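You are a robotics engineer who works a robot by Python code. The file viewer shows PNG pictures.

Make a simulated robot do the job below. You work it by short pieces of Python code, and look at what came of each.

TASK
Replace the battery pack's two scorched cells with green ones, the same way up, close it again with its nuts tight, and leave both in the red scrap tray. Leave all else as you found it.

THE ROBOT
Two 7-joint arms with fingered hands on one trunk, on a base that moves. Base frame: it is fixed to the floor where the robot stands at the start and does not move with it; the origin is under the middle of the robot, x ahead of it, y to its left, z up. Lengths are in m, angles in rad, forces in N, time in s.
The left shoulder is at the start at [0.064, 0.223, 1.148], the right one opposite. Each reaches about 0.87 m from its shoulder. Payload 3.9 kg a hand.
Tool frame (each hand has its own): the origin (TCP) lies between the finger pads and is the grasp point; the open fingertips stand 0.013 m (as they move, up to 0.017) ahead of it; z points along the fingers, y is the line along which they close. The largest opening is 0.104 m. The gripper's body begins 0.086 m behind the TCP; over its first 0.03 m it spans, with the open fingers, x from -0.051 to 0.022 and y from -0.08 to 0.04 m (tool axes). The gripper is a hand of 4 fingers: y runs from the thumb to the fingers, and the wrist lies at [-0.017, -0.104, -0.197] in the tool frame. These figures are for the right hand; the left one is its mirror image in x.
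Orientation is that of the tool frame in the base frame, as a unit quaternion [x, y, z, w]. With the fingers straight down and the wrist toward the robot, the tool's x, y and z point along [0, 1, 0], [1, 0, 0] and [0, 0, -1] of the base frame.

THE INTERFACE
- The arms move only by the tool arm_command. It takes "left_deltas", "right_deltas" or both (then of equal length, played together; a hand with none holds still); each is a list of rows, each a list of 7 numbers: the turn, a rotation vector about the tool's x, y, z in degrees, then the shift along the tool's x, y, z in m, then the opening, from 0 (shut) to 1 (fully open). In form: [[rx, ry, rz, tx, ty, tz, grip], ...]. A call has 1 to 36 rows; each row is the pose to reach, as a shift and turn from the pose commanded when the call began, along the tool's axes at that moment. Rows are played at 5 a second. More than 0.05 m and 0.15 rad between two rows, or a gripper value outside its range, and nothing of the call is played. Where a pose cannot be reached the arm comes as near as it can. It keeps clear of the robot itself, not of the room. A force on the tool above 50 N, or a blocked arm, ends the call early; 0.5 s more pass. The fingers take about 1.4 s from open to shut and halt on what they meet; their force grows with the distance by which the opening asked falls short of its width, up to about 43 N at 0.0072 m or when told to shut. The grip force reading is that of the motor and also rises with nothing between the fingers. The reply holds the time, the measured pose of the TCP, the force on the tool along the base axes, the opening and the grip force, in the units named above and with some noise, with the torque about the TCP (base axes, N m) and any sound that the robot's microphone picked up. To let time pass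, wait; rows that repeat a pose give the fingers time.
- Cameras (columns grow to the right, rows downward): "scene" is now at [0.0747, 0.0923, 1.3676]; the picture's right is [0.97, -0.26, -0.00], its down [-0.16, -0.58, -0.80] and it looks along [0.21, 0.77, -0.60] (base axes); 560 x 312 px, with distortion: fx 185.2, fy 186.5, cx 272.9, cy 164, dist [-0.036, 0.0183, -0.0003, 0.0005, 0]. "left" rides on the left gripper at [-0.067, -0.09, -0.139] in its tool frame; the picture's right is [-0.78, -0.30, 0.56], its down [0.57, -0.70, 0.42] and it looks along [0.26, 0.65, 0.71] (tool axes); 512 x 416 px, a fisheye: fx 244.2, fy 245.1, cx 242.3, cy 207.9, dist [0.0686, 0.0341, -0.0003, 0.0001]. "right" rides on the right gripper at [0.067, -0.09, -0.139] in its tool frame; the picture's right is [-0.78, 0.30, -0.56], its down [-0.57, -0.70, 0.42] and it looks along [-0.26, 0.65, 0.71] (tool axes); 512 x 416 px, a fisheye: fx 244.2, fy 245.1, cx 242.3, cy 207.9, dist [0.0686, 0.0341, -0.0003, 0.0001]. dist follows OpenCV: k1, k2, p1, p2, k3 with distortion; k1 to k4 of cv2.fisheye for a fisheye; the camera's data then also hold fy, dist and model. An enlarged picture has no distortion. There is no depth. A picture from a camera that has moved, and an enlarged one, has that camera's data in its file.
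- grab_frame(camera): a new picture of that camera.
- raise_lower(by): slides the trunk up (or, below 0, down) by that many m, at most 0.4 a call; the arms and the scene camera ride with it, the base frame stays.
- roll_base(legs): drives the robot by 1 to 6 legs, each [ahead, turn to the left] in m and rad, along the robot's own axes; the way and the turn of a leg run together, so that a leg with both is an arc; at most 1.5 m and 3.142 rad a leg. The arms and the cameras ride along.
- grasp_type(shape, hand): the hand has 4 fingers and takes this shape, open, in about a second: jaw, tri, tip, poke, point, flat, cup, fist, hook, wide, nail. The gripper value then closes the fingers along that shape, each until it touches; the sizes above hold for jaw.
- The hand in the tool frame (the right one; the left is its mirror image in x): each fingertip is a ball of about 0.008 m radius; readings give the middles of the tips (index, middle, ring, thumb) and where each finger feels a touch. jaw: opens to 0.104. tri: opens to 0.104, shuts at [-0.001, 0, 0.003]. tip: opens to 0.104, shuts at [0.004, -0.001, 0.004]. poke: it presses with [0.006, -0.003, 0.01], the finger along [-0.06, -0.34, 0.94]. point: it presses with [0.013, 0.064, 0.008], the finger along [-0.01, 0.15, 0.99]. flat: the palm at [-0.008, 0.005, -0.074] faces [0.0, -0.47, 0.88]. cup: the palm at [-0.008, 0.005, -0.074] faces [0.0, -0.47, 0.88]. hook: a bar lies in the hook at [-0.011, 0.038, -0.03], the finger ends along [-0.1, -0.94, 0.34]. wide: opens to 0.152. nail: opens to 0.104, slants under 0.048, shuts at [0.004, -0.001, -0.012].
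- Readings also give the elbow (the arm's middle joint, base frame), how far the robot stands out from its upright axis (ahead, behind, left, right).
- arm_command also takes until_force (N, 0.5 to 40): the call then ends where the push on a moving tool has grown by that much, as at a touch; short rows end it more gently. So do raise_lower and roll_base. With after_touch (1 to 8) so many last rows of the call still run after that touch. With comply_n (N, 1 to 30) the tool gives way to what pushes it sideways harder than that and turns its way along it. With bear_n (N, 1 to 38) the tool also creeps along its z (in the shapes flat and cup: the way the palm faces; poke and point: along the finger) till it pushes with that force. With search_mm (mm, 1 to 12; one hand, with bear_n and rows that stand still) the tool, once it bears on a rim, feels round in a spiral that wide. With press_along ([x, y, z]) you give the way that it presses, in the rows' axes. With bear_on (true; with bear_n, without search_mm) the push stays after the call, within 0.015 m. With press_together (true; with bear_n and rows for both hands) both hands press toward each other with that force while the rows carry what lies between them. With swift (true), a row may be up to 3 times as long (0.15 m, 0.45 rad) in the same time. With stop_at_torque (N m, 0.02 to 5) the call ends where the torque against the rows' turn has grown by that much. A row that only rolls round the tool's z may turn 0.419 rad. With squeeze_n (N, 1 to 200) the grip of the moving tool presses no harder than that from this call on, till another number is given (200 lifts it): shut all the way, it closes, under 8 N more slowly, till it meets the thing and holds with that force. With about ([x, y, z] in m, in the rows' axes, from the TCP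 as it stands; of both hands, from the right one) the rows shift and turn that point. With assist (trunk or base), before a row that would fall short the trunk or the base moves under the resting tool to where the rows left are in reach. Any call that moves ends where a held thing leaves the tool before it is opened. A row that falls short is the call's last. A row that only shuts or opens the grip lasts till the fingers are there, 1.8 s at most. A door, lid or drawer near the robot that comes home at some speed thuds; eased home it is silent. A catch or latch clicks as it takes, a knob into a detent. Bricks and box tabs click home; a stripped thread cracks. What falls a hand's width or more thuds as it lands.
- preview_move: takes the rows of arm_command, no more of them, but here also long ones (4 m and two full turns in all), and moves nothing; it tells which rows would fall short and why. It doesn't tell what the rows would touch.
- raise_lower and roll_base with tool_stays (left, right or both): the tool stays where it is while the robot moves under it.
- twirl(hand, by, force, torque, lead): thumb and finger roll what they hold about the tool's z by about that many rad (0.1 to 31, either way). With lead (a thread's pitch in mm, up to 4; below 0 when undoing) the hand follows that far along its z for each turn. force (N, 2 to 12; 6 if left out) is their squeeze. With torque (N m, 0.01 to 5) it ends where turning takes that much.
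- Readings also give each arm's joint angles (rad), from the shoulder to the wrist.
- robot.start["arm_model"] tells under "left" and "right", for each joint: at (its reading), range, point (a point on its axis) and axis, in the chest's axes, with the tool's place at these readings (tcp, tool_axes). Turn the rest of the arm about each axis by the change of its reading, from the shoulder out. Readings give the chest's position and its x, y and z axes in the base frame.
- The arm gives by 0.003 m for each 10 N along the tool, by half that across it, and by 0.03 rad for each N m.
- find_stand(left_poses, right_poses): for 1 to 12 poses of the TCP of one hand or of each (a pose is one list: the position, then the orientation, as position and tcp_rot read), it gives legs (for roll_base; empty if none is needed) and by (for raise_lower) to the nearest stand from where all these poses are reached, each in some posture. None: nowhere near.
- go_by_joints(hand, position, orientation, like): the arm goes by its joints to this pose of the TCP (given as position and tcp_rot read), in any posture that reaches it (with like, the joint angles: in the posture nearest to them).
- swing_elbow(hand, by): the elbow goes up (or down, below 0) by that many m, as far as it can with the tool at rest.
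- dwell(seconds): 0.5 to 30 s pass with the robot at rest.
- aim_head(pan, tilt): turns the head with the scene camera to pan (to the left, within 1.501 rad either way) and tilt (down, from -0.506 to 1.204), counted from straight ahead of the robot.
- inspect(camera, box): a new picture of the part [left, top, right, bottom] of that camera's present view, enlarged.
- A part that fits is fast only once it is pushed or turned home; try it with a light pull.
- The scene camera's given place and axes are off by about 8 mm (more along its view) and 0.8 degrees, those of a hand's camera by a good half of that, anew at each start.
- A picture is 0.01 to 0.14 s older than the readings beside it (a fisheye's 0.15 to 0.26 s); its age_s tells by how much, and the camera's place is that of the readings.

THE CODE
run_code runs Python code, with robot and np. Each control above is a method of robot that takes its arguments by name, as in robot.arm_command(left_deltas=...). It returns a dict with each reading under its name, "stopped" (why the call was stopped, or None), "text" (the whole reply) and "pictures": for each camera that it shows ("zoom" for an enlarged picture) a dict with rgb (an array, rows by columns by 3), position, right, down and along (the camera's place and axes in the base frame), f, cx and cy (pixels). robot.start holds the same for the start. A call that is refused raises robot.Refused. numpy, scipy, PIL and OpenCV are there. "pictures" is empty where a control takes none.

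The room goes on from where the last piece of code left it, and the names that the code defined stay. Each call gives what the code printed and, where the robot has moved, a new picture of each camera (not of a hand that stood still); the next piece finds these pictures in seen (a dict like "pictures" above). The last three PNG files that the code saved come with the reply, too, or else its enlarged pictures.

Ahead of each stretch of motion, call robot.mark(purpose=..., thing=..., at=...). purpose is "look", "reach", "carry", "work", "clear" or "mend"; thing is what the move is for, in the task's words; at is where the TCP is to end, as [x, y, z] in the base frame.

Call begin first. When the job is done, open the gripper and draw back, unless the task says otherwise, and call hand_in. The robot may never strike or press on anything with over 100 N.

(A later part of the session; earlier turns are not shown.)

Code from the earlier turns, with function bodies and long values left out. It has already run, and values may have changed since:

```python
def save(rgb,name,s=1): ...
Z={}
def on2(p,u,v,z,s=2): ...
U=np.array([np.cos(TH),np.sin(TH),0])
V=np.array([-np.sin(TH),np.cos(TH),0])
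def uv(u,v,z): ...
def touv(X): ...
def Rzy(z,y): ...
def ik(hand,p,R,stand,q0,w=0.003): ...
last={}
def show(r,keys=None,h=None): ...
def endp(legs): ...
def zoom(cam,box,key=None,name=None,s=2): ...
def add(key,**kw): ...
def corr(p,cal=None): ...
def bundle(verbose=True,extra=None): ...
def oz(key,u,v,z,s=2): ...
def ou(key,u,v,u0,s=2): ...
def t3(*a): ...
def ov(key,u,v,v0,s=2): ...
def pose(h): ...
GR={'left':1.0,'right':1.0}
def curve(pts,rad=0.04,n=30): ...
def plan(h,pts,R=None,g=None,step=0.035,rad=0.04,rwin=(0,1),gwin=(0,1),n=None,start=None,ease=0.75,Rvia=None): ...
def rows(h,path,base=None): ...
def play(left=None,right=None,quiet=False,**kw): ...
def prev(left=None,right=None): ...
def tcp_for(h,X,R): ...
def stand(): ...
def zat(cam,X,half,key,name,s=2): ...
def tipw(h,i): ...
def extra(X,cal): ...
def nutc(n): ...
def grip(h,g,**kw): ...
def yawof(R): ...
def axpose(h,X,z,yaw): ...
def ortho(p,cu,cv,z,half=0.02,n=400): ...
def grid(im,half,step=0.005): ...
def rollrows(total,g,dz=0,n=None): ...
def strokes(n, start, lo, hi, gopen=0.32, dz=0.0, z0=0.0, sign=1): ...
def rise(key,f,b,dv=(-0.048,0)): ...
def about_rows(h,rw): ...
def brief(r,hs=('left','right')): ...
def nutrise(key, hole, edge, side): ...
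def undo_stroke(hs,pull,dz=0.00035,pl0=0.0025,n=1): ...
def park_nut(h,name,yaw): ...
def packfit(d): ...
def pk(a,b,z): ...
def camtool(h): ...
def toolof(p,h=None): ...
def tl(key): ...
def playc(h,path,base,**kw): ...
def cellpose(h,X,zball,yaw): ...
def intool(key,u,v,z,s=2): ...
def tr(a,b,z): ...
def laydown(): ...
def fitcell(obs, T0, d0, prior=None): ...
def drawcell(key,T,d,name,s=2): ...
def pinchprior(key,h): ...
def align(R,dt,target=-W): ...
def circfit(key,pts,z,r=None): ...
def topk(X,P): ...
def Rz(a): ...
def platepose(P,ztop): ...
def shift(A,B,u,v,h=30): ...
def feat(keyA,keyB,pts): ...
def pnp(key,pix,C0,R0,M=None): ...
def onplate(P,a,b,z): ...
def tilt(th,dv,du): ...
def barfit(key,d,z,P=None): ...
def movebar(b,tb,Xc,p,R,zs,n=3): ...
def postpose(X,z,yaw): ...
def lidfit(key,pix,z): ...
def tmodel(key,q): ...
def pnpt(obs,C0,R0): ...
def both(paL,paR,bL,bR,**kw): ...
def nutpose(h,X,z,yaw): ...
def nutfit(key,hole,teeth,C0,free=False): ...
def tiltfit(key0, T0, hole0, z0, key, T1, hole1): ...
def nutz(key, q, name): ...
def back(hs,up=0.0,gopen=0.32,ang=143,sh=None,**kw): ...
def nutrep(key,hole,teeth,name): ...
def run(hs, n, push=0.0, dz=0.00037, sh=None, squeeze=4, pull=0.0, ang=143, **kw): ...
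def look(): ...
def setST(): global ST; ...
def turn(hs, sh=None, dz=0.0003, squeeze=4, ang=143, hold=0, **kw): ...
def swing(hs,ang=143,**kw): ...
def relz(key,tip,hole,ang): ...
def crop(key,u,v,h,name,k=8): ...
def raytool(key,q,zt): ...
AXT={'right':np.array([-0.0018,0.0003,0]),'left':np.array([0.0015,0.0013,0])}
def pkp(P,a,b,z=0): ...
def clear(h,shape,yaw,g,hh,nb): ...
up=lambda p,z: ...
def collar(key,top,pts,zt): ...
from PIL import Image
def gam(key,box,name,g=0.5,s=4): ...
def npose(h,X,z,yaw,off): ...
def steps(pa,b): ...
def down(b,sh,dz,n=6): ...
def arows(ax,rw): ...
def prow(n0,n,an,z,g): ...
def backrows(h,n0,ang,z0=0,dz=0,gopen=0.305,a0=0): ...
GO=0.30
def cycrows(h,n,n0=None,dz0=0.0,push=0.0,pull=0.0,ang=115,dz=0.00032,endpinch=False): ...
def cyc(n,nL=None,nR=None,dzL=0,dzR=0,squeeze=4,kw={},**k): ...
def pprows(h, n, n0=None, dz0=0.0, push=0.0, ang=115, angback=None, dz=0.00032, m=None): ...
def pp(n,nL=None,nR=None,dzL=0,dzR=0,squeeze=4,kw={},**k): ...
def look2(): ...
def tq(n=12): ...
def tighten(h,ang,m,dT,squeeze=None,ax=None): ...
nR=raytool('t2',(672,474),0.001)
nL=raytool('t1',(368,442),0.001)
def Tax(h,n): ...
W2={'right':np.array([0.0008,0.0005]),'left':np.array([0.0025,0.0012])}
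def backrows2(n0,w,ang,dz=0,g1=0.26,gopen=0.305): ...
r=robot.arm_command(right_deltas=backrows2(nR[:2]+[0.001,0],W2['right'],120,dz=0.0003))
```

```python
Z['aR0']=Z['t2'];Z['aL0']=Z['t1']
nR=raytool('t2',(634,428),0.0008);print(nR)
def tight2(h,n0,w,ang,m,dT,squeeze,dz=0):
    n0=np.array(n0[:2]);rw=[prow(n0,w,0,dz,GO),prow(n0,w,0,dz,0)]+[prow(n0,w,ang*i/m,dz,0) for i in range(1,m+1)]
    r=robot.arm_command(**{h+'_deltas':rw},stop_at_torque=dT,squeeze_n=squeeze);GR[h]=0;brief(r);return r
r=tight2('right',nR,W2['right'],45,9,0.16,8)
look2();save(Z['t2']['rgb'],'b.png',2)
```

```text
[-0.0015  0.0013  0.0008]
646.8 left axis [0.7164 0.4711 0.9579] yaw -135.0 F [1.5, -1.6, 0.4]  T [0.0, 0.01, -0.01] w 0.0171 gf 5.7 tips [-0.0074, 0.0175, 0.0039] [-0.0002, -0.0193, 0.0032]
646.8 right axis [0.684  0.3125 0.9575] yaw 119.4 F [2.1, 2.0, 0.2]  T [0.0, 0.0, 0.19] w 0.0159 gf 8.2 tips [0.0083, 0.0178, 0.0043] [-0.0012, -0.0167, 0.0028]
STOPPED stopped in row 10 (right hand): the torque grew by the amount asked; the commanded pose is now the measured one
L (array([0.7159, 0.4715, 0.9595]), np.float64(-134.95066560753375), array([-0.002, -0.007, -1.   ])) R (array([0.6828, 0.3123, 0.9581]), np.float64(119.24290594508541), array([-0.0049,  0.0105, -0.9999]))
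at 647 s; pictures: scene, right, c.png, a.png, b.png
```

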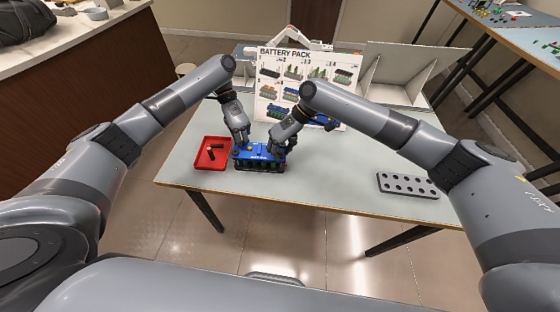

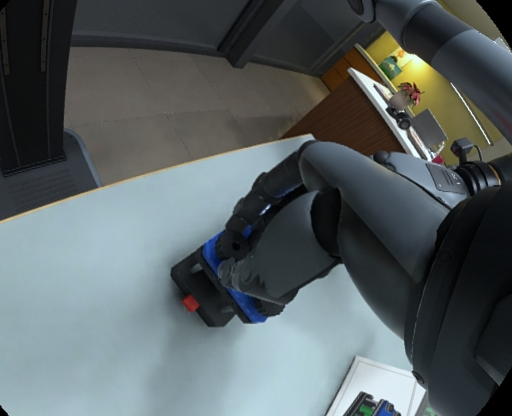

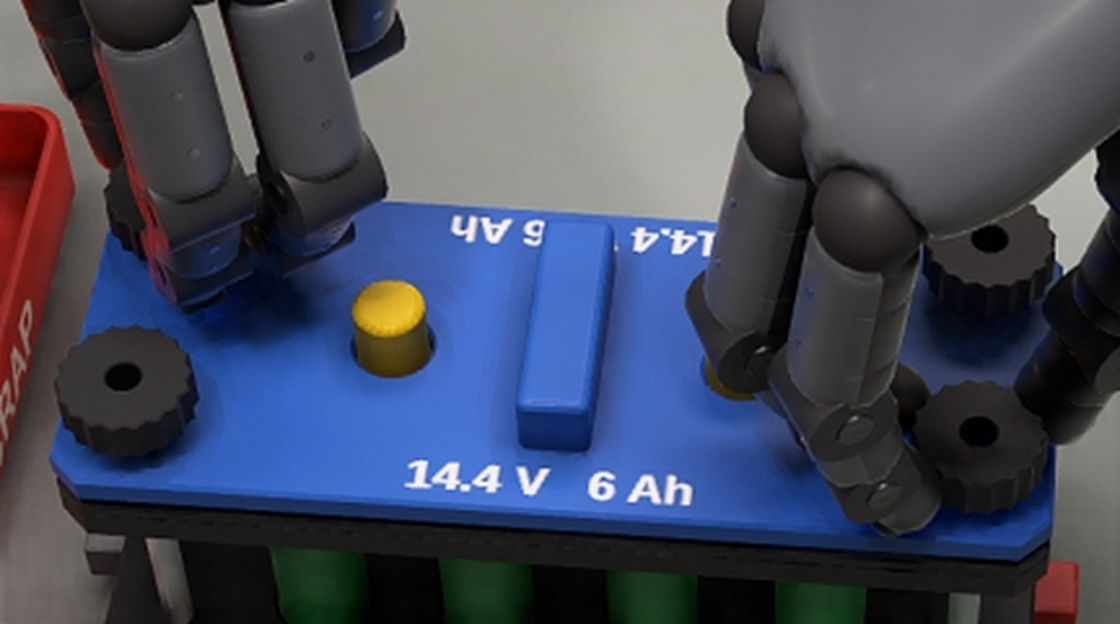

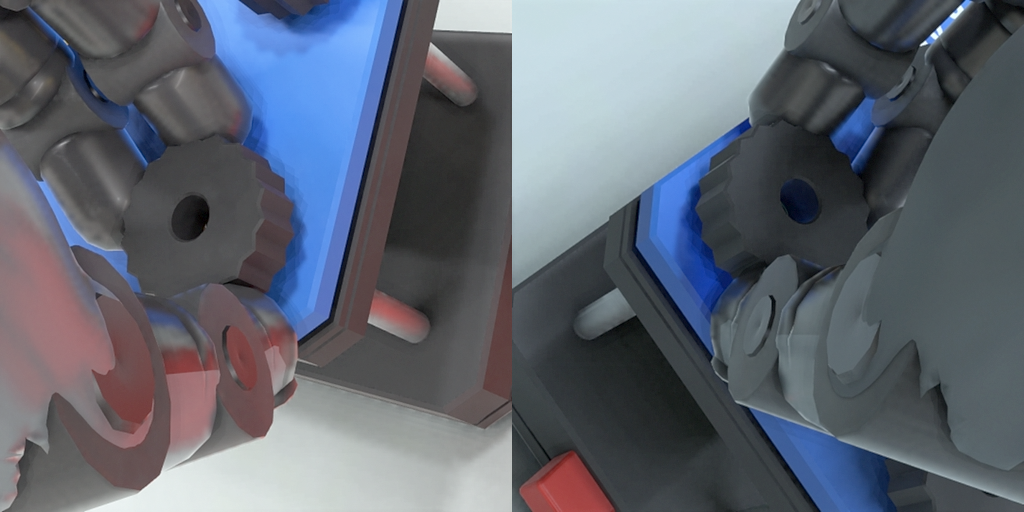

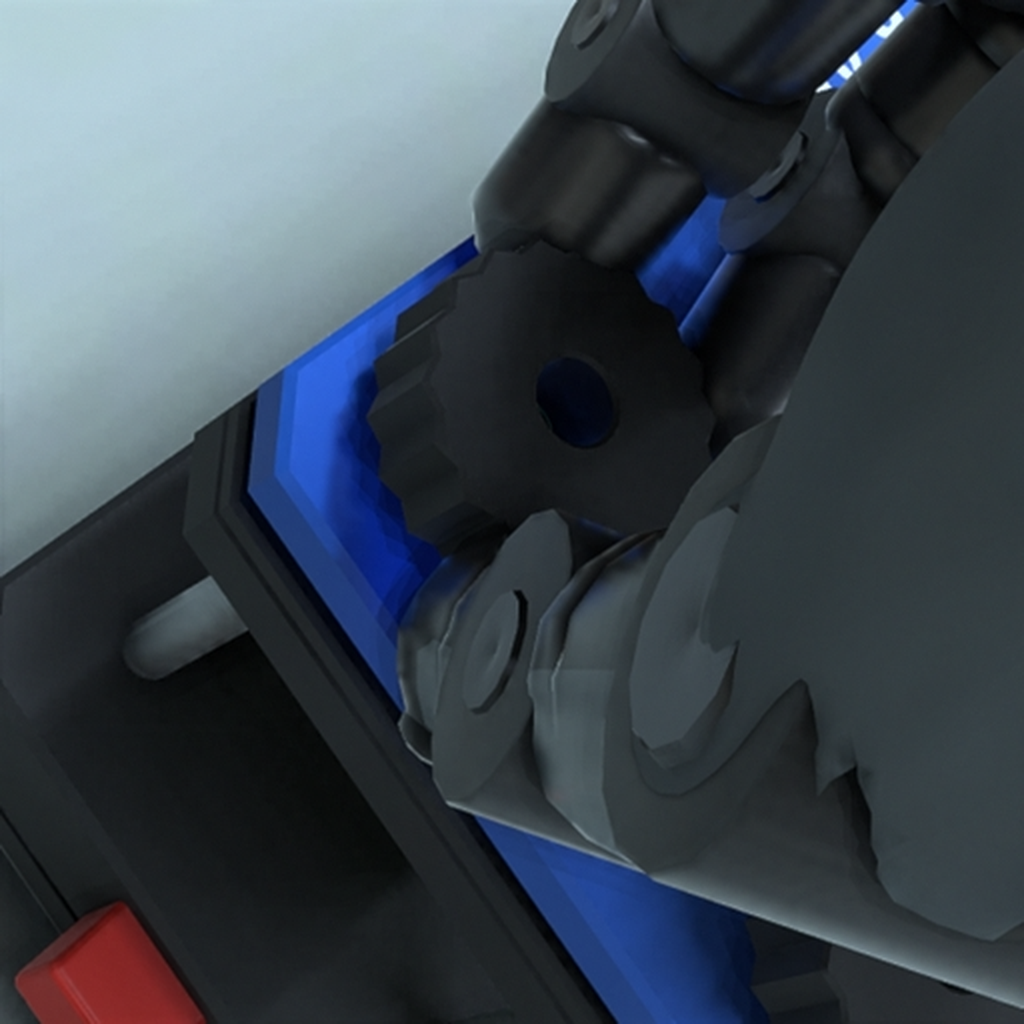

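```python
Z['aR1']=Z['t2'];Z['aL1']=Z['t1']
nR=raytool('t2',(577,400),0.0008);nL=raytool('t1',(380,434),0.0008);print(nR,nL,Tax('right',nR))
XFL=oz('t4',123,376,0.957);XBR=oz('t4',989,239,0.957);print(XFL,XBR,oz('t4',978,431,0.957))
bL=toolof(Z['t1']);bR=toolof(Z['t2'])
pL,RL=npose('left',uv(XFL[0]+0.0006,XFL[1]+0.0002,0),0.9585,-62,W2['left']);pR,RR=npose('right',uv(XBR[0]+0.0003,XBR[1]+0.0003,0),0.9585,125,W2['right'])
paL=[(bL[0],bL[1],0.29)]+plan('left',[up(bL[0],0.982),up(pL,0.982),pL],RL,0.33,rad=0.008,rwin=(0.1,0.85),gwin=(0.2,0.6),n=15,start=(bL[0],bL[1],0.29),ease=0.4)
paR=[(bR[0],bR[1],0.31)]+plan('right',[up(bR[0],0.982),up(pR,0.982),pR],RR,0.33,rad=0.008,rwin=(0.1,0.85),gwin=(0.2,0.6),n=15,start=(bR[0],bR[1],0.31),ease=0.4)
print(steps(paL,bL),steps(paR,bR))
for a,b in zip(paL,paR): print(touv(a[0]),round(yawof(a[1])),touv(b[0]),round(yawof(b[1])))
```

```text
[0.0036 0.0004 0.0008] [-0.0013  0.0005  0.0008] (np.float64(0.192), array([-2.9,  0.2, -0.2]))
[0.6663 0.4695 0.957 ] [0.7274 0.3139 0.957 ] [0.6798 0.31   0.957 ]
(np.float64(0.007336978195937617), 0.13571123636720775) (np.float64(0.0069777144001918435), 0.010781131215061229)
[0.7159 0.4715 0.9595] -135 [0.6828 0.3123 0.9581] 119
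[0.7159 0.4715 0.9637] -135 [0.6828 0.3123 0.962 ] 119
[0.7159 0.4715 0.9686] -135 [0.6828 0.3123 0.9668] 119
[0.7159 0.4715 0.9744] -129 [0.6828 0.3123 0.9722] 120
[0.7138 0.4715 0.9801] -122 [0.6835 0.3123 0.9781] 120
[0.7075 0.4712 0.982 ] -115 [0.6884 0.3125 0.9818] 121
[0.7004 0.471  0.982 ] -108 [0.6951 0.3128 0.982 ] 121
[0.6932 0.4707 0.982 ] -100 [0.702  0.3131 0.982 ] 122
[0.6858 0.4704 0.982 ] -92 [0.709  0.3134 0.982 ] 123
[0.6786 0.4701 0.982 ] -84 [0.7159 0.3137 0.982 ] 123
[0.6715 0.4699 0.982 ] -77 [0.7226 0.314  0.9819] 124
[0.6656 0.4697 0.9793] -70 [0.7278 0.3142 0.9785] 124
[0.6641 0.4696 0.9733] -63 [0.7287 0.3142 0.9726] 125
[0.6641 0.4696 0.9676] -62 [0.7287 0.3142 0.9672] 125
[0.6641 0.4696 0.9626] -62 [0.7287 0.3142 0.9624] 125
[0.6641 0.4696 0.9585] -62 [0.7287 0.3142 0.9585] 125
at 647 s; pictures: none, as the robot has not moved
```

```python
robot.mark(purpose='reach',thing='nuts FL and BR',at=[float(x) for x in pR])
r=both(paL,paR,bL,bR)
look()
```

```text
651.2 left axis [0.6656 0.4712 0.9585] yaw -61.8 F [0.4, -0.7, 0.1]  T [0.0, 0.0, 0.01] w 0.0339 gf 0.0 tips [-0.0093, 0.0253, 0.0041] [-0.0002, -0.0263, 0.0032]
651.2 right axis [0.73   0.314  0.9592] yaw 124.7 F [0.4, -0.9, -0.1]  T [0.02, 0.01, 0.04] w 0.0335 gf 0.1 tips [0.009, 0.0249, 0.004] [0.0, -0.0244, 0.0033]
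(array([0.7279, 0.3128, 0.9577]), np.float64(124.58555942454485), array([-0.0036, -0.0005, -1.    ]))
(array([0.6647, 0.4723, 0.9592]), np.float64(-61.78953662911416), array([-0.    , -0.0009, -1.    ]))
at 651 s; pictures: scene, right, left, a.png, b.png, c.png
```

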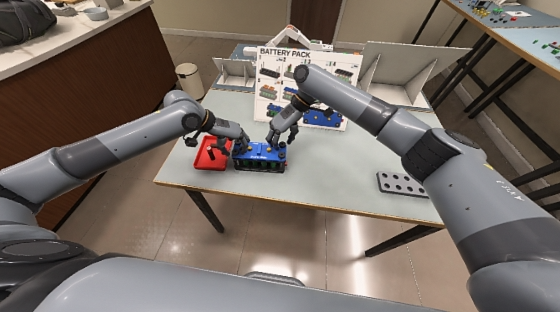

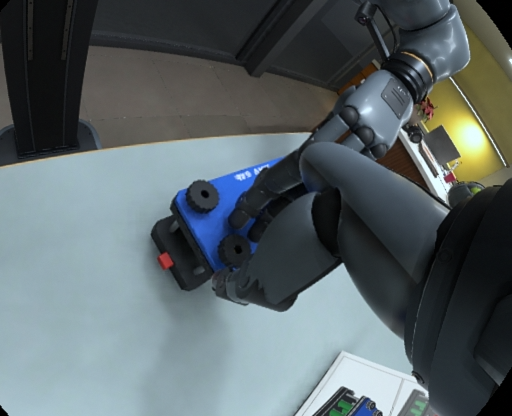

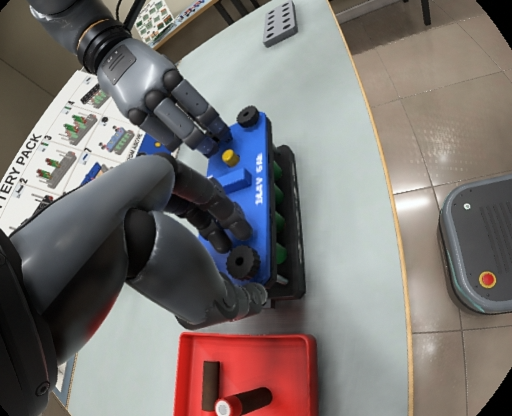

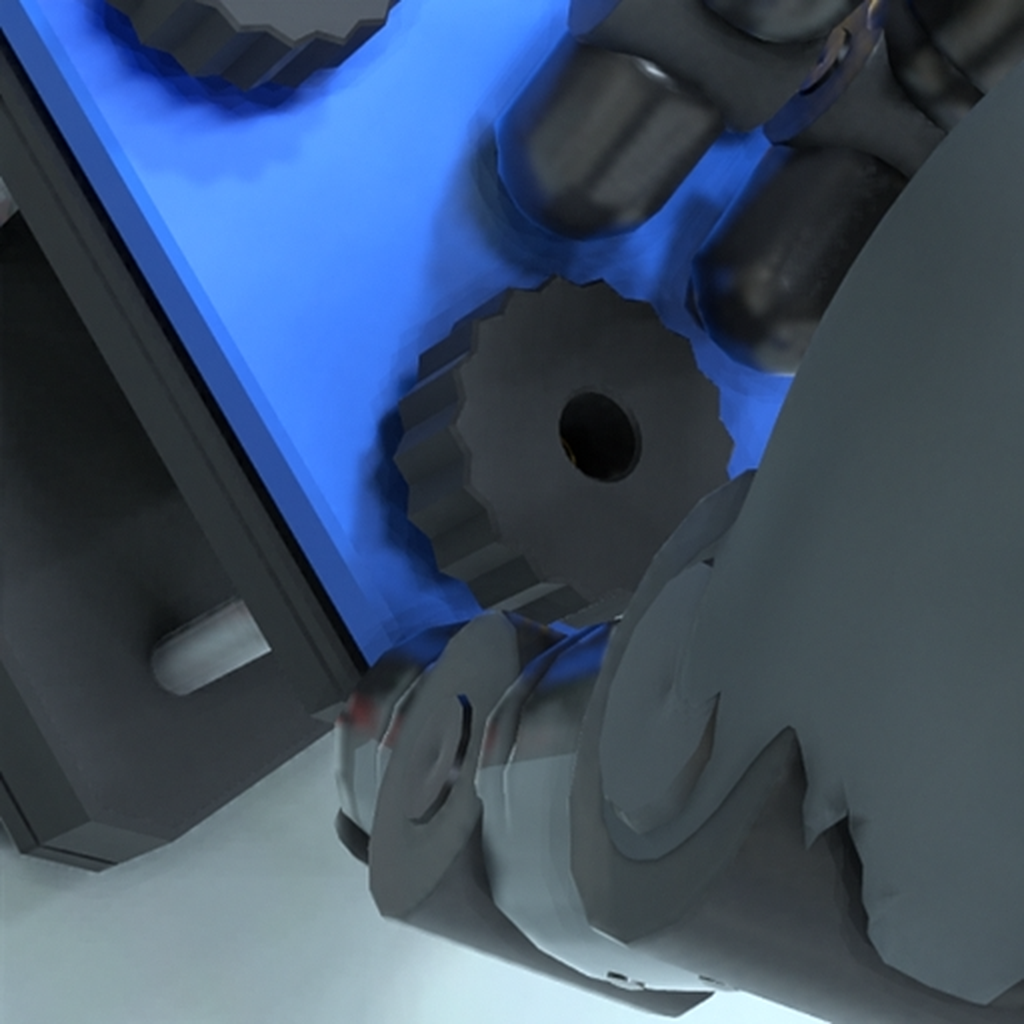

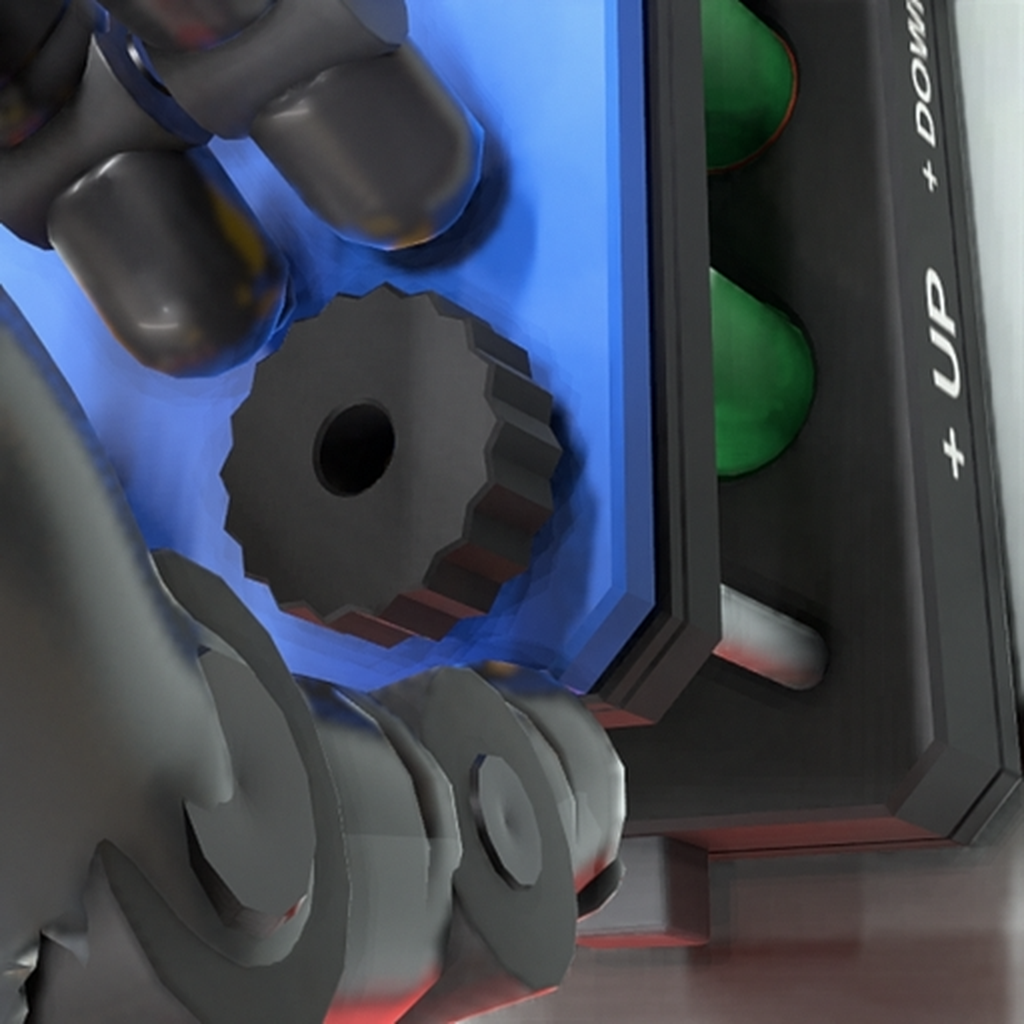

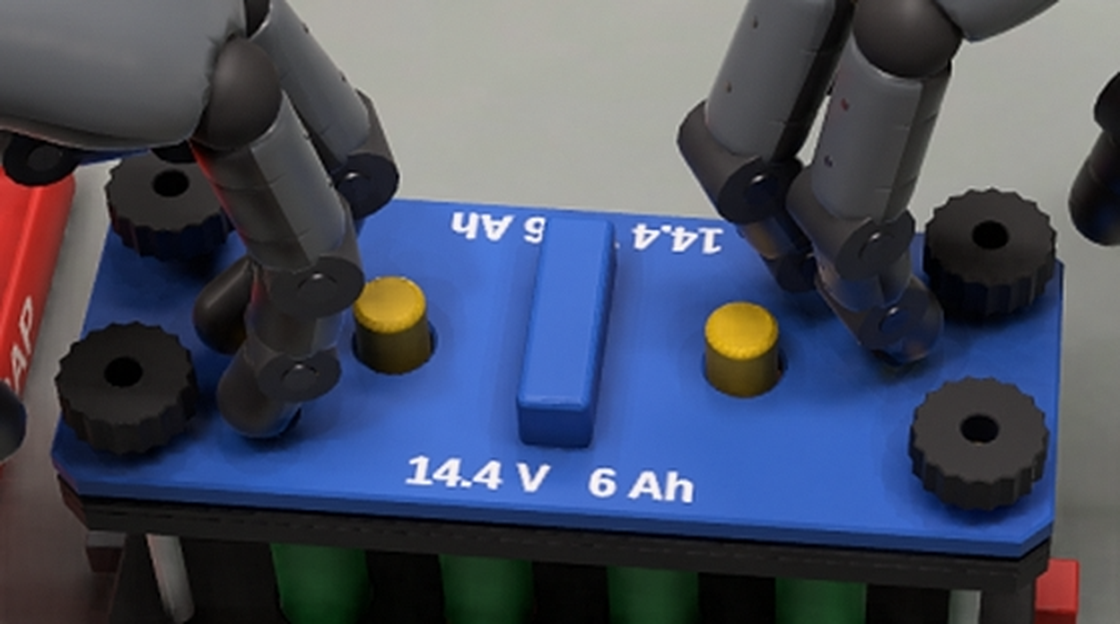

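```python
Z['bR0']=Z['t2'];Z['bL0']=Z['t1'];Z['bS0']=Z['t4']
nR=raytool('t2',(602,435),0.0008)[:2];nL=raytool('t1',(354,447),0.0012)[:2];print(nR,nL)
wR=np.array([0.0002,0.0003]);wL=np.array([0.0028,0.001])
a=[prow(nL,wL,0,0,GO),prow(nL,wL,0,0,0)];b=[prow(nR,wR,0,0,GO),prow(nR,wR,0,0,0)]+[prow(nR,wR,5*i,0,0) for i in range(1,13)]
a+=[a[-1]]*(len(b)-len(a))
robot.mark(purpose='work',thing='nut BR',at=[float(x) for x in pose('right')[0]])
r=robot.arm_command(left_deltas=a,right_deltas=b,stop_at_torque=0.16,squeeze_n=8);GR['left']=GR['right']=0;brief(r)
look2()
```

```text
[ 0.0007 -0.0009] [0.0013 0.001 ]
656.8 left axis [0.6651 0.4682 0.9574] yaw -61.8 F [-0.6, -3.1, 0.0]  T [-0.03, -0.04, 0.02] w 0.0184 gf 7.8 tips [-0.0075, 0.0149, 0.0037] [0.0002, -0.0168, 0.0023]
656.8 right axis [0.7296 0.3113 0.9586] yaw 64.9 F [1.4, -1.3, 0.8]  T [0.0, 0.0, 0.13] w 0.0169 gf 8.3 tips [0.008, 0.0177, 0.0036] [-0.0006, -0.0162, 0.0029]
L (array([0.6625, 0.4688, 0.9588]), np.float64(-61.8431921938237), array([ 0.0007, -0.001 , -1.    ])) R (array([0.7282, 0.3113, 0.9593]), np.float64(64.87707338095692), array([ 0.0018,  0.0044, -1.    ]))
at 657 s; pictures: scene, right, left, c.png, a.png
```

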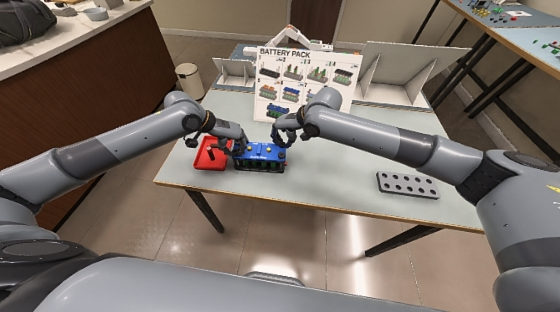

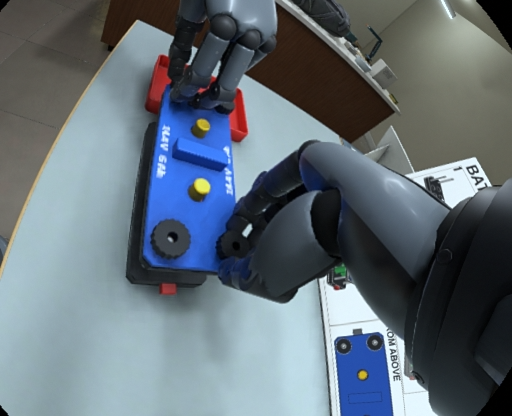

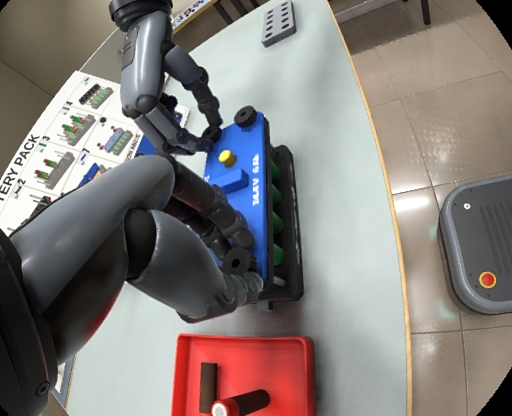

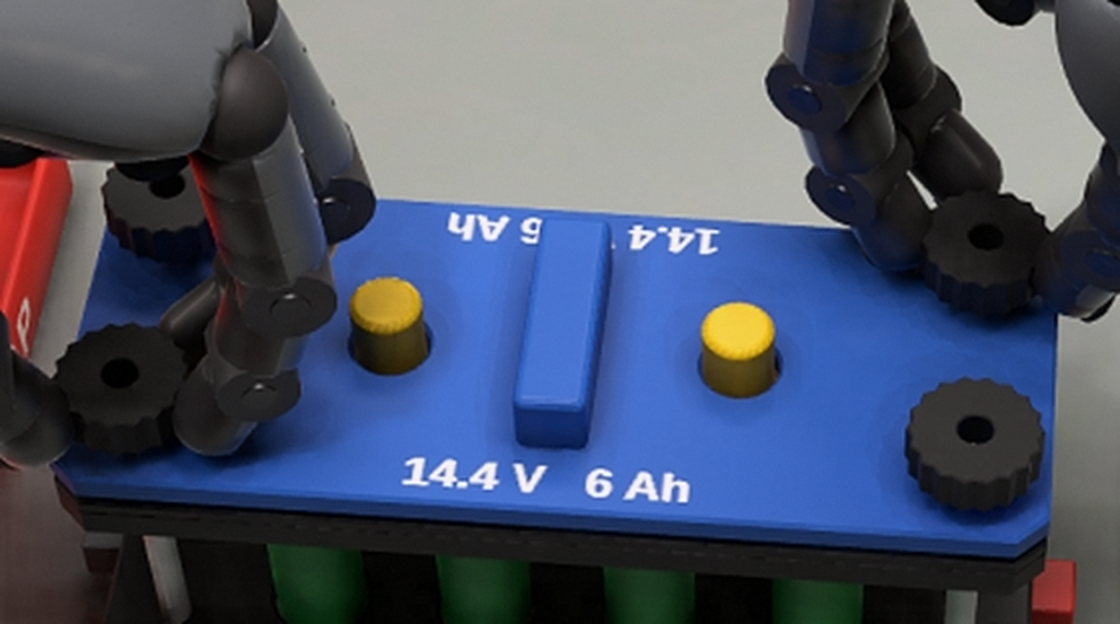

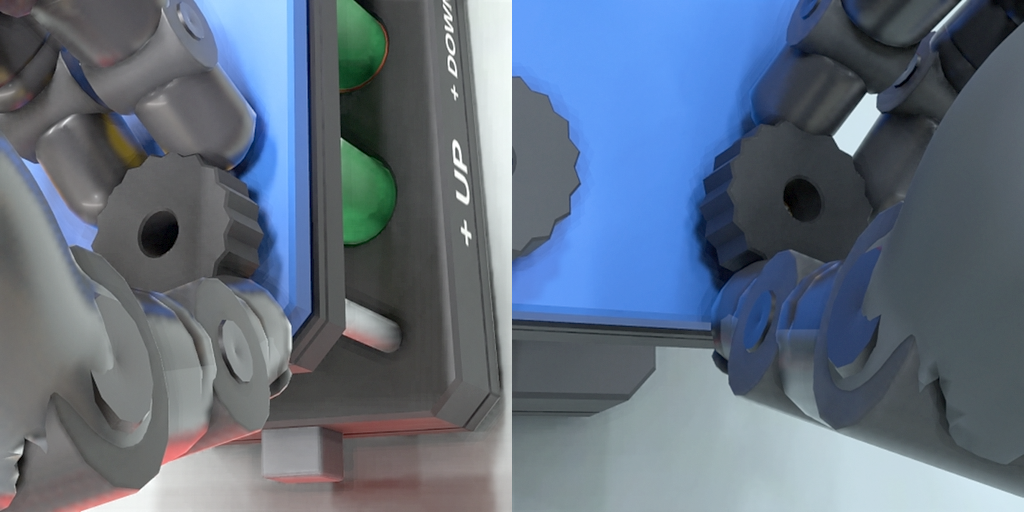

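```python
import cv2
Z['bR1']=Z['t2'];Z['bL1']=Z['t1'];Z['bS1']=Z['t4']
def polar(key,q,z=0.957,r0=0.009,r1=0.0155):
    c=corr(Z[key]);X=on2(c,q[0],q[1],z,2)
    th=np.radians(np.arange(0,360,0.3));rr=np.linspace(r1,r0,110)
    P=X+rr[:,None,None]*(np.cos(th)[None,:,None]*U+np.sin(th)[None,:,None]*V)
    D=P-np.array(c['position']);zc=D@np.array(c['along'])
    mx=(c['f']*(D@np.array(c['right']))/zc+c['cx']).astype(np.float32);my=(c['f']*(D@np.array(c['down']))/zc+c['cy']).astype(np.float32)
    im=cv2.remap(np.ascontiguousarray(Z[key]['rgb']),mx,my,cv2.INTER_CUBIC)
    im=(np.clip(im/255.*1.5,0,1)**0.6*255).astype(np.uint8)
    for a in range(0,360,20): im[-14:,int(a/0.3)]=(255,0,0)
    return im
Image.fromarray(np.vstack([polar('bR0',(602,435)),polar('bR1',(580,398)),polar('bS0',(990,234)),polar('bS1',(985,235)),polar('aR0',(634,428)),polar('aR1',(577,400))])).save('a.png')
```

```text
at 657 s; pictures: a.png
```

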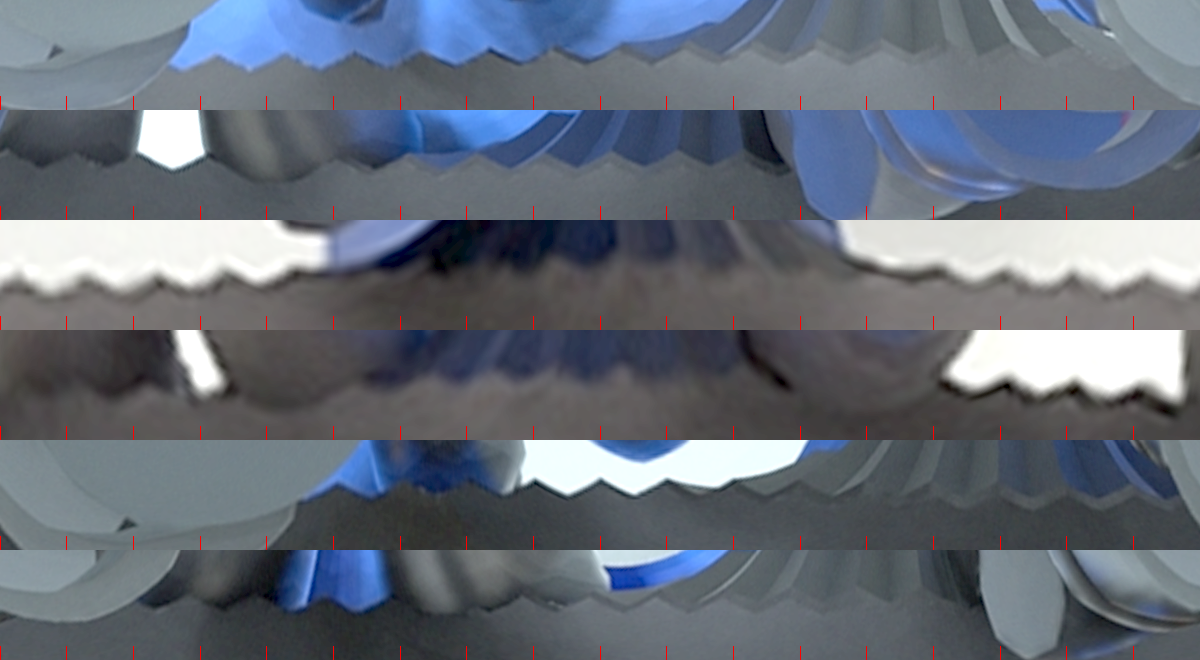

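```python
nR=raytool('t2',(580,398),0.001)[:2];print(nR,Tax('right',nR))
r=tighten('right',10,4,0.09,ax=np.array([0.0015,0.0005]))
look2();Z['bR2']=Z['t2'];save(Z['t2']['rgb'],'b.png',2)
```

```text
[0.0034 0.0009] (np.float64(0.128), array([-1.7, -0.9, -0.8]))
657.9 left axis [0.665  0.4682 0.9575] yaw -61.8 F [1.2, -3.3, 0.1]  T [-0.01, -0.04, 0.03] w 0.0184 gf 7.5 tips [-0.0075, 0.0149, 0.0037] [0.0002, -0.0168, 0.0023]
657.9 right axis [0.7296 0.3105 0.9585] yaw 55.2 F [0.4, -0.9, 1.6]  T [-0.03, 0.0, 0.19] w 0.0167 gf 7.8 tips [0.0082, 0.0185, 0.0041] [-0.0018, -0.0156, 0.0025]
L (array([0.6624, 0.4689, 0.9589]), np.float64(-61.83474967390648), array([ 0.0013, -0.0014, -1.    ])) R (array([0.7282, 0.3099, 0.958 ]), np.float64(55.09335641206678), array([-0.0001, -0.0029, -1.    ]))
at 658 s; pictures: scene, right, c.png, a.png, b.png
```

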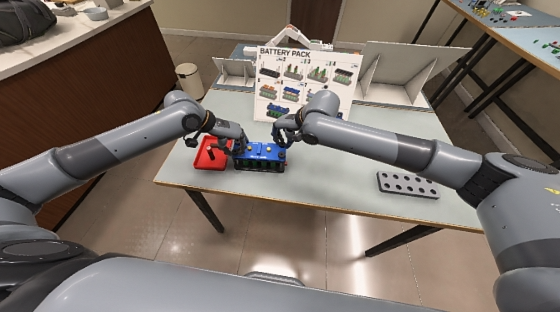

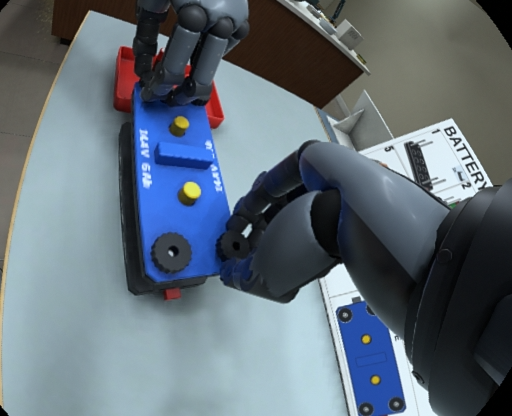

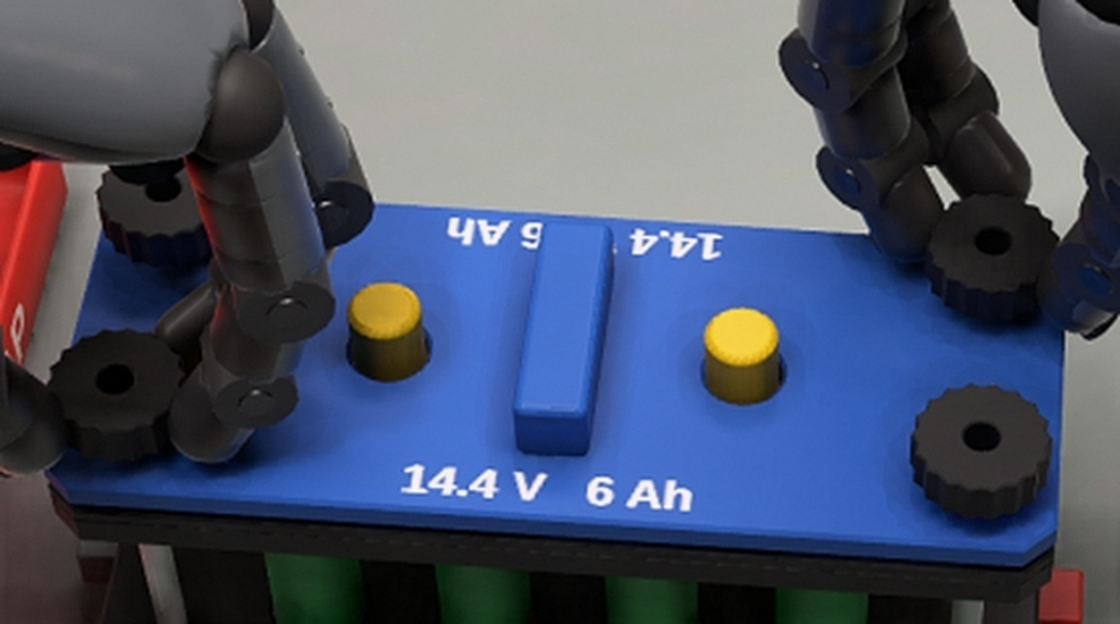

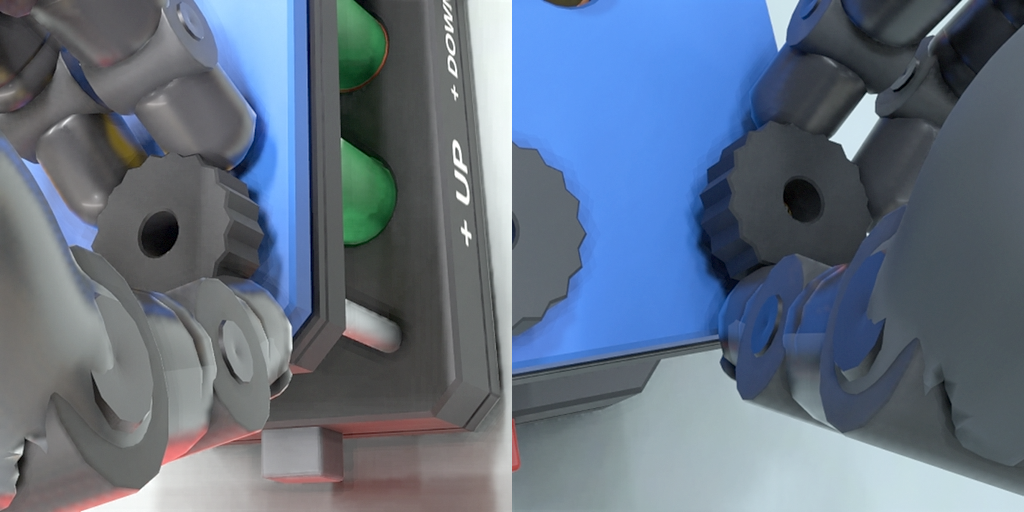

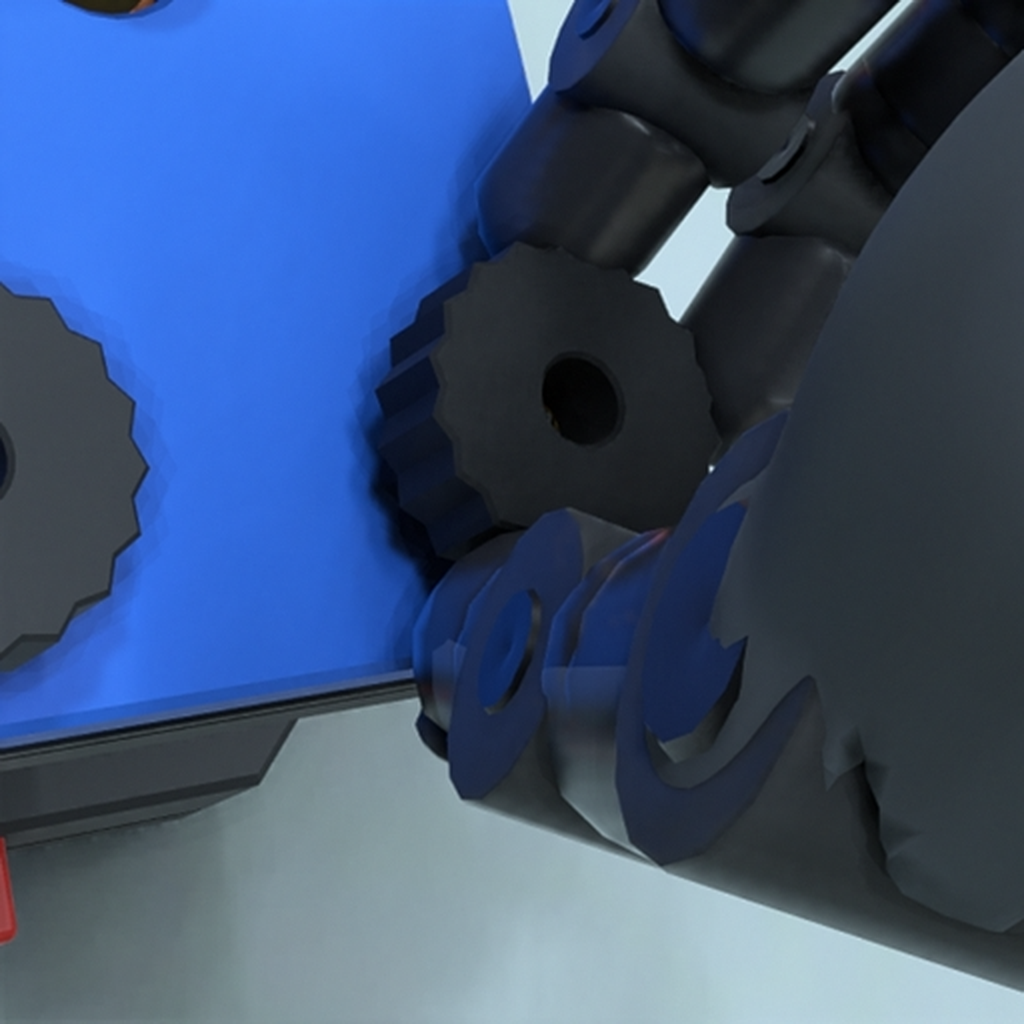

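```python
Z['bL2']=Z['t1']
nL=raytool('t1',(318,466),0.0012)[:2];print(nL)
robot.mark(purpose='work',thing='nut FL',at=[float(x) for x in pose('left')[0]])
r=tighten('left',75,15,0.15,ax=np.array([0.0035,0.0008]))
look2();Z['bL3']=Z['t1'];Z['bR3']=Z['t2']
Image.fromarray(np.vstack([polar('bR1',(580,398)),polar('bR2',(583,397)),polar('bL0',(354,447)),polar('bL2',(318,466))])).save('b.png')
```

```text
[0.0046 0.0014]
660.8 left axis [0.667  0.4704 0.9572] yaw -96.2 F [1.7, -1.8, 0.4]  T [0.0, -0.03, 0.12] w 0.0176 gf 8.5 tips [-0.0078, 0.0171, 0.0041] [0.0002, -0.0168, 0.0023]
660.8 right axis [0.729  0.312  0.9584] yaw 54.9 F [-1.9, -1.7, 0.2]  T [0.01, -0.05, -0.02] w 0.0192 gf 8.3 tips [0.0081, 0.0182, 0.004] [0.0013, -0.0173, 0.0023]
STOPPED stopped in row 8 (left hand): the torque grew by the amount asked; the commanded pose is now the measured one
L (array([0.6656, 0.4702, 0.9579]), np.float64(-96.11738980773325), array([ 0.0084, -0.0073, -0.9999])) R (array([0.7281, 0.3119, 0.9582]), np.float64(54.82304592665061), array([ 0.0016, -0.0017, -1.    ]))
at 661 s; pictures: scene, left, c.png, a.png, b.png
```

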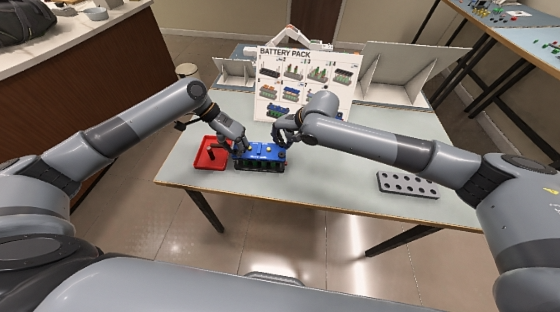

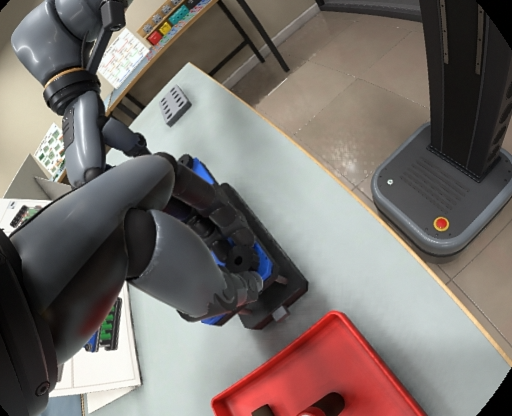

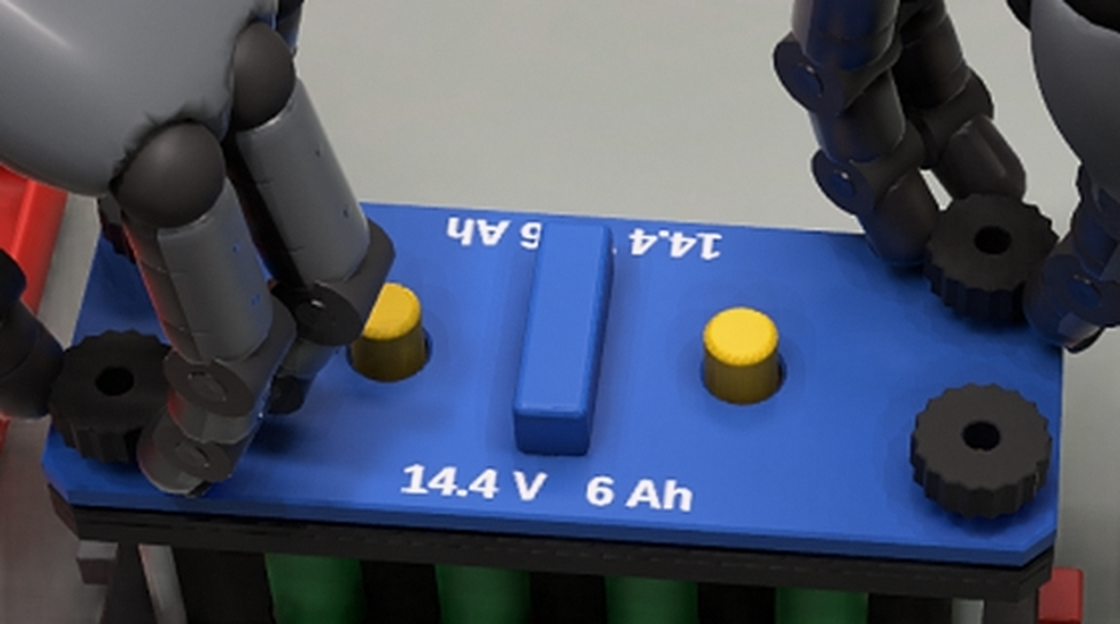

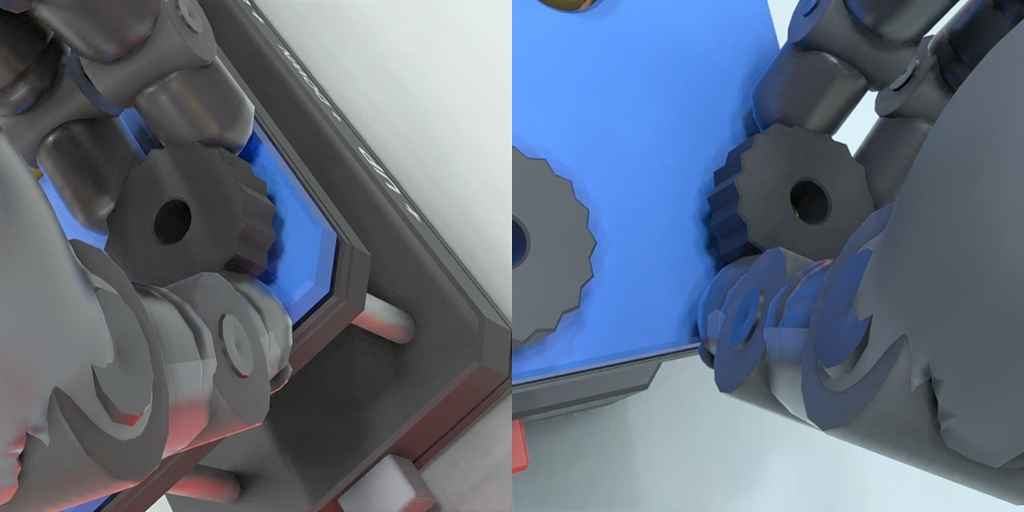

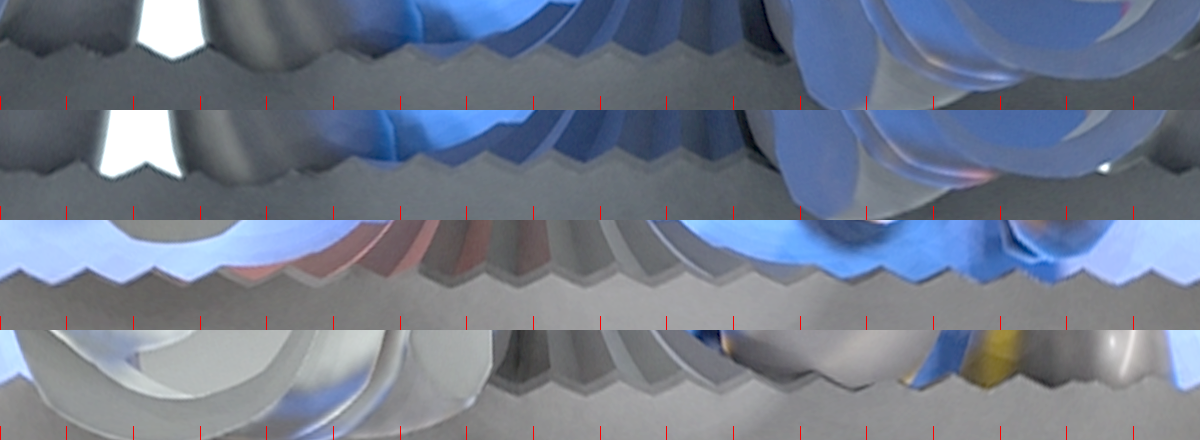

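```python
nR=raytool('t2',(597,402),0.001)[:2];print(nR)
robot.mark(purpose='work',thing='nut BR, light check that it is tight',at=[float(x) for x in pose('right')[0]])
r=tighten('right',-21,7,0.055,ax=np.array([0.0015,0.0010]))
look2();Z['bR4']=Z['t2'];save(Z['t2']['rgb'],'b.png',2)
```

```text
[0.002  0.0014]
661.9 left axis [0.6671 0.4705 0.9572] yaw -95.8 F [0.4, -2.0, -0.4]  T [-0.01, 0.01, 0.1] w 0.0176 gf 8.3 tips [-0.0078, 0.0171, 0.0041] [0.0002, -0.0168, 0.0023]
661.9 right axis [0.7307 0.3103 0.9594] yaw 61.0 F [-0.7, -1.2, 0.4]  T [-0.01, 0.02, -0.02] w 0.0179 gf 6.8 tips [0.0081, 0.0185, 0.0039] [-0.0006, -0.017, 0.0023]
STOPPED stopped in row 4 (right hand): the torque grew by the amount asked; the commanded pose is now the measured one
L (array([0.6656, 0.4703, 0.9579]), np.float64(-95.97461813218624), array([ 0.0069, -0.0064, -1.    ])) R (array([0.7282, 0.3114, 0.9588]), np.float64(61.01699696257907), array([ 0.0014, -0.0018, -1.    ]))
at 662 s; pictures: scene, right, c.png, a.png, b.png
```

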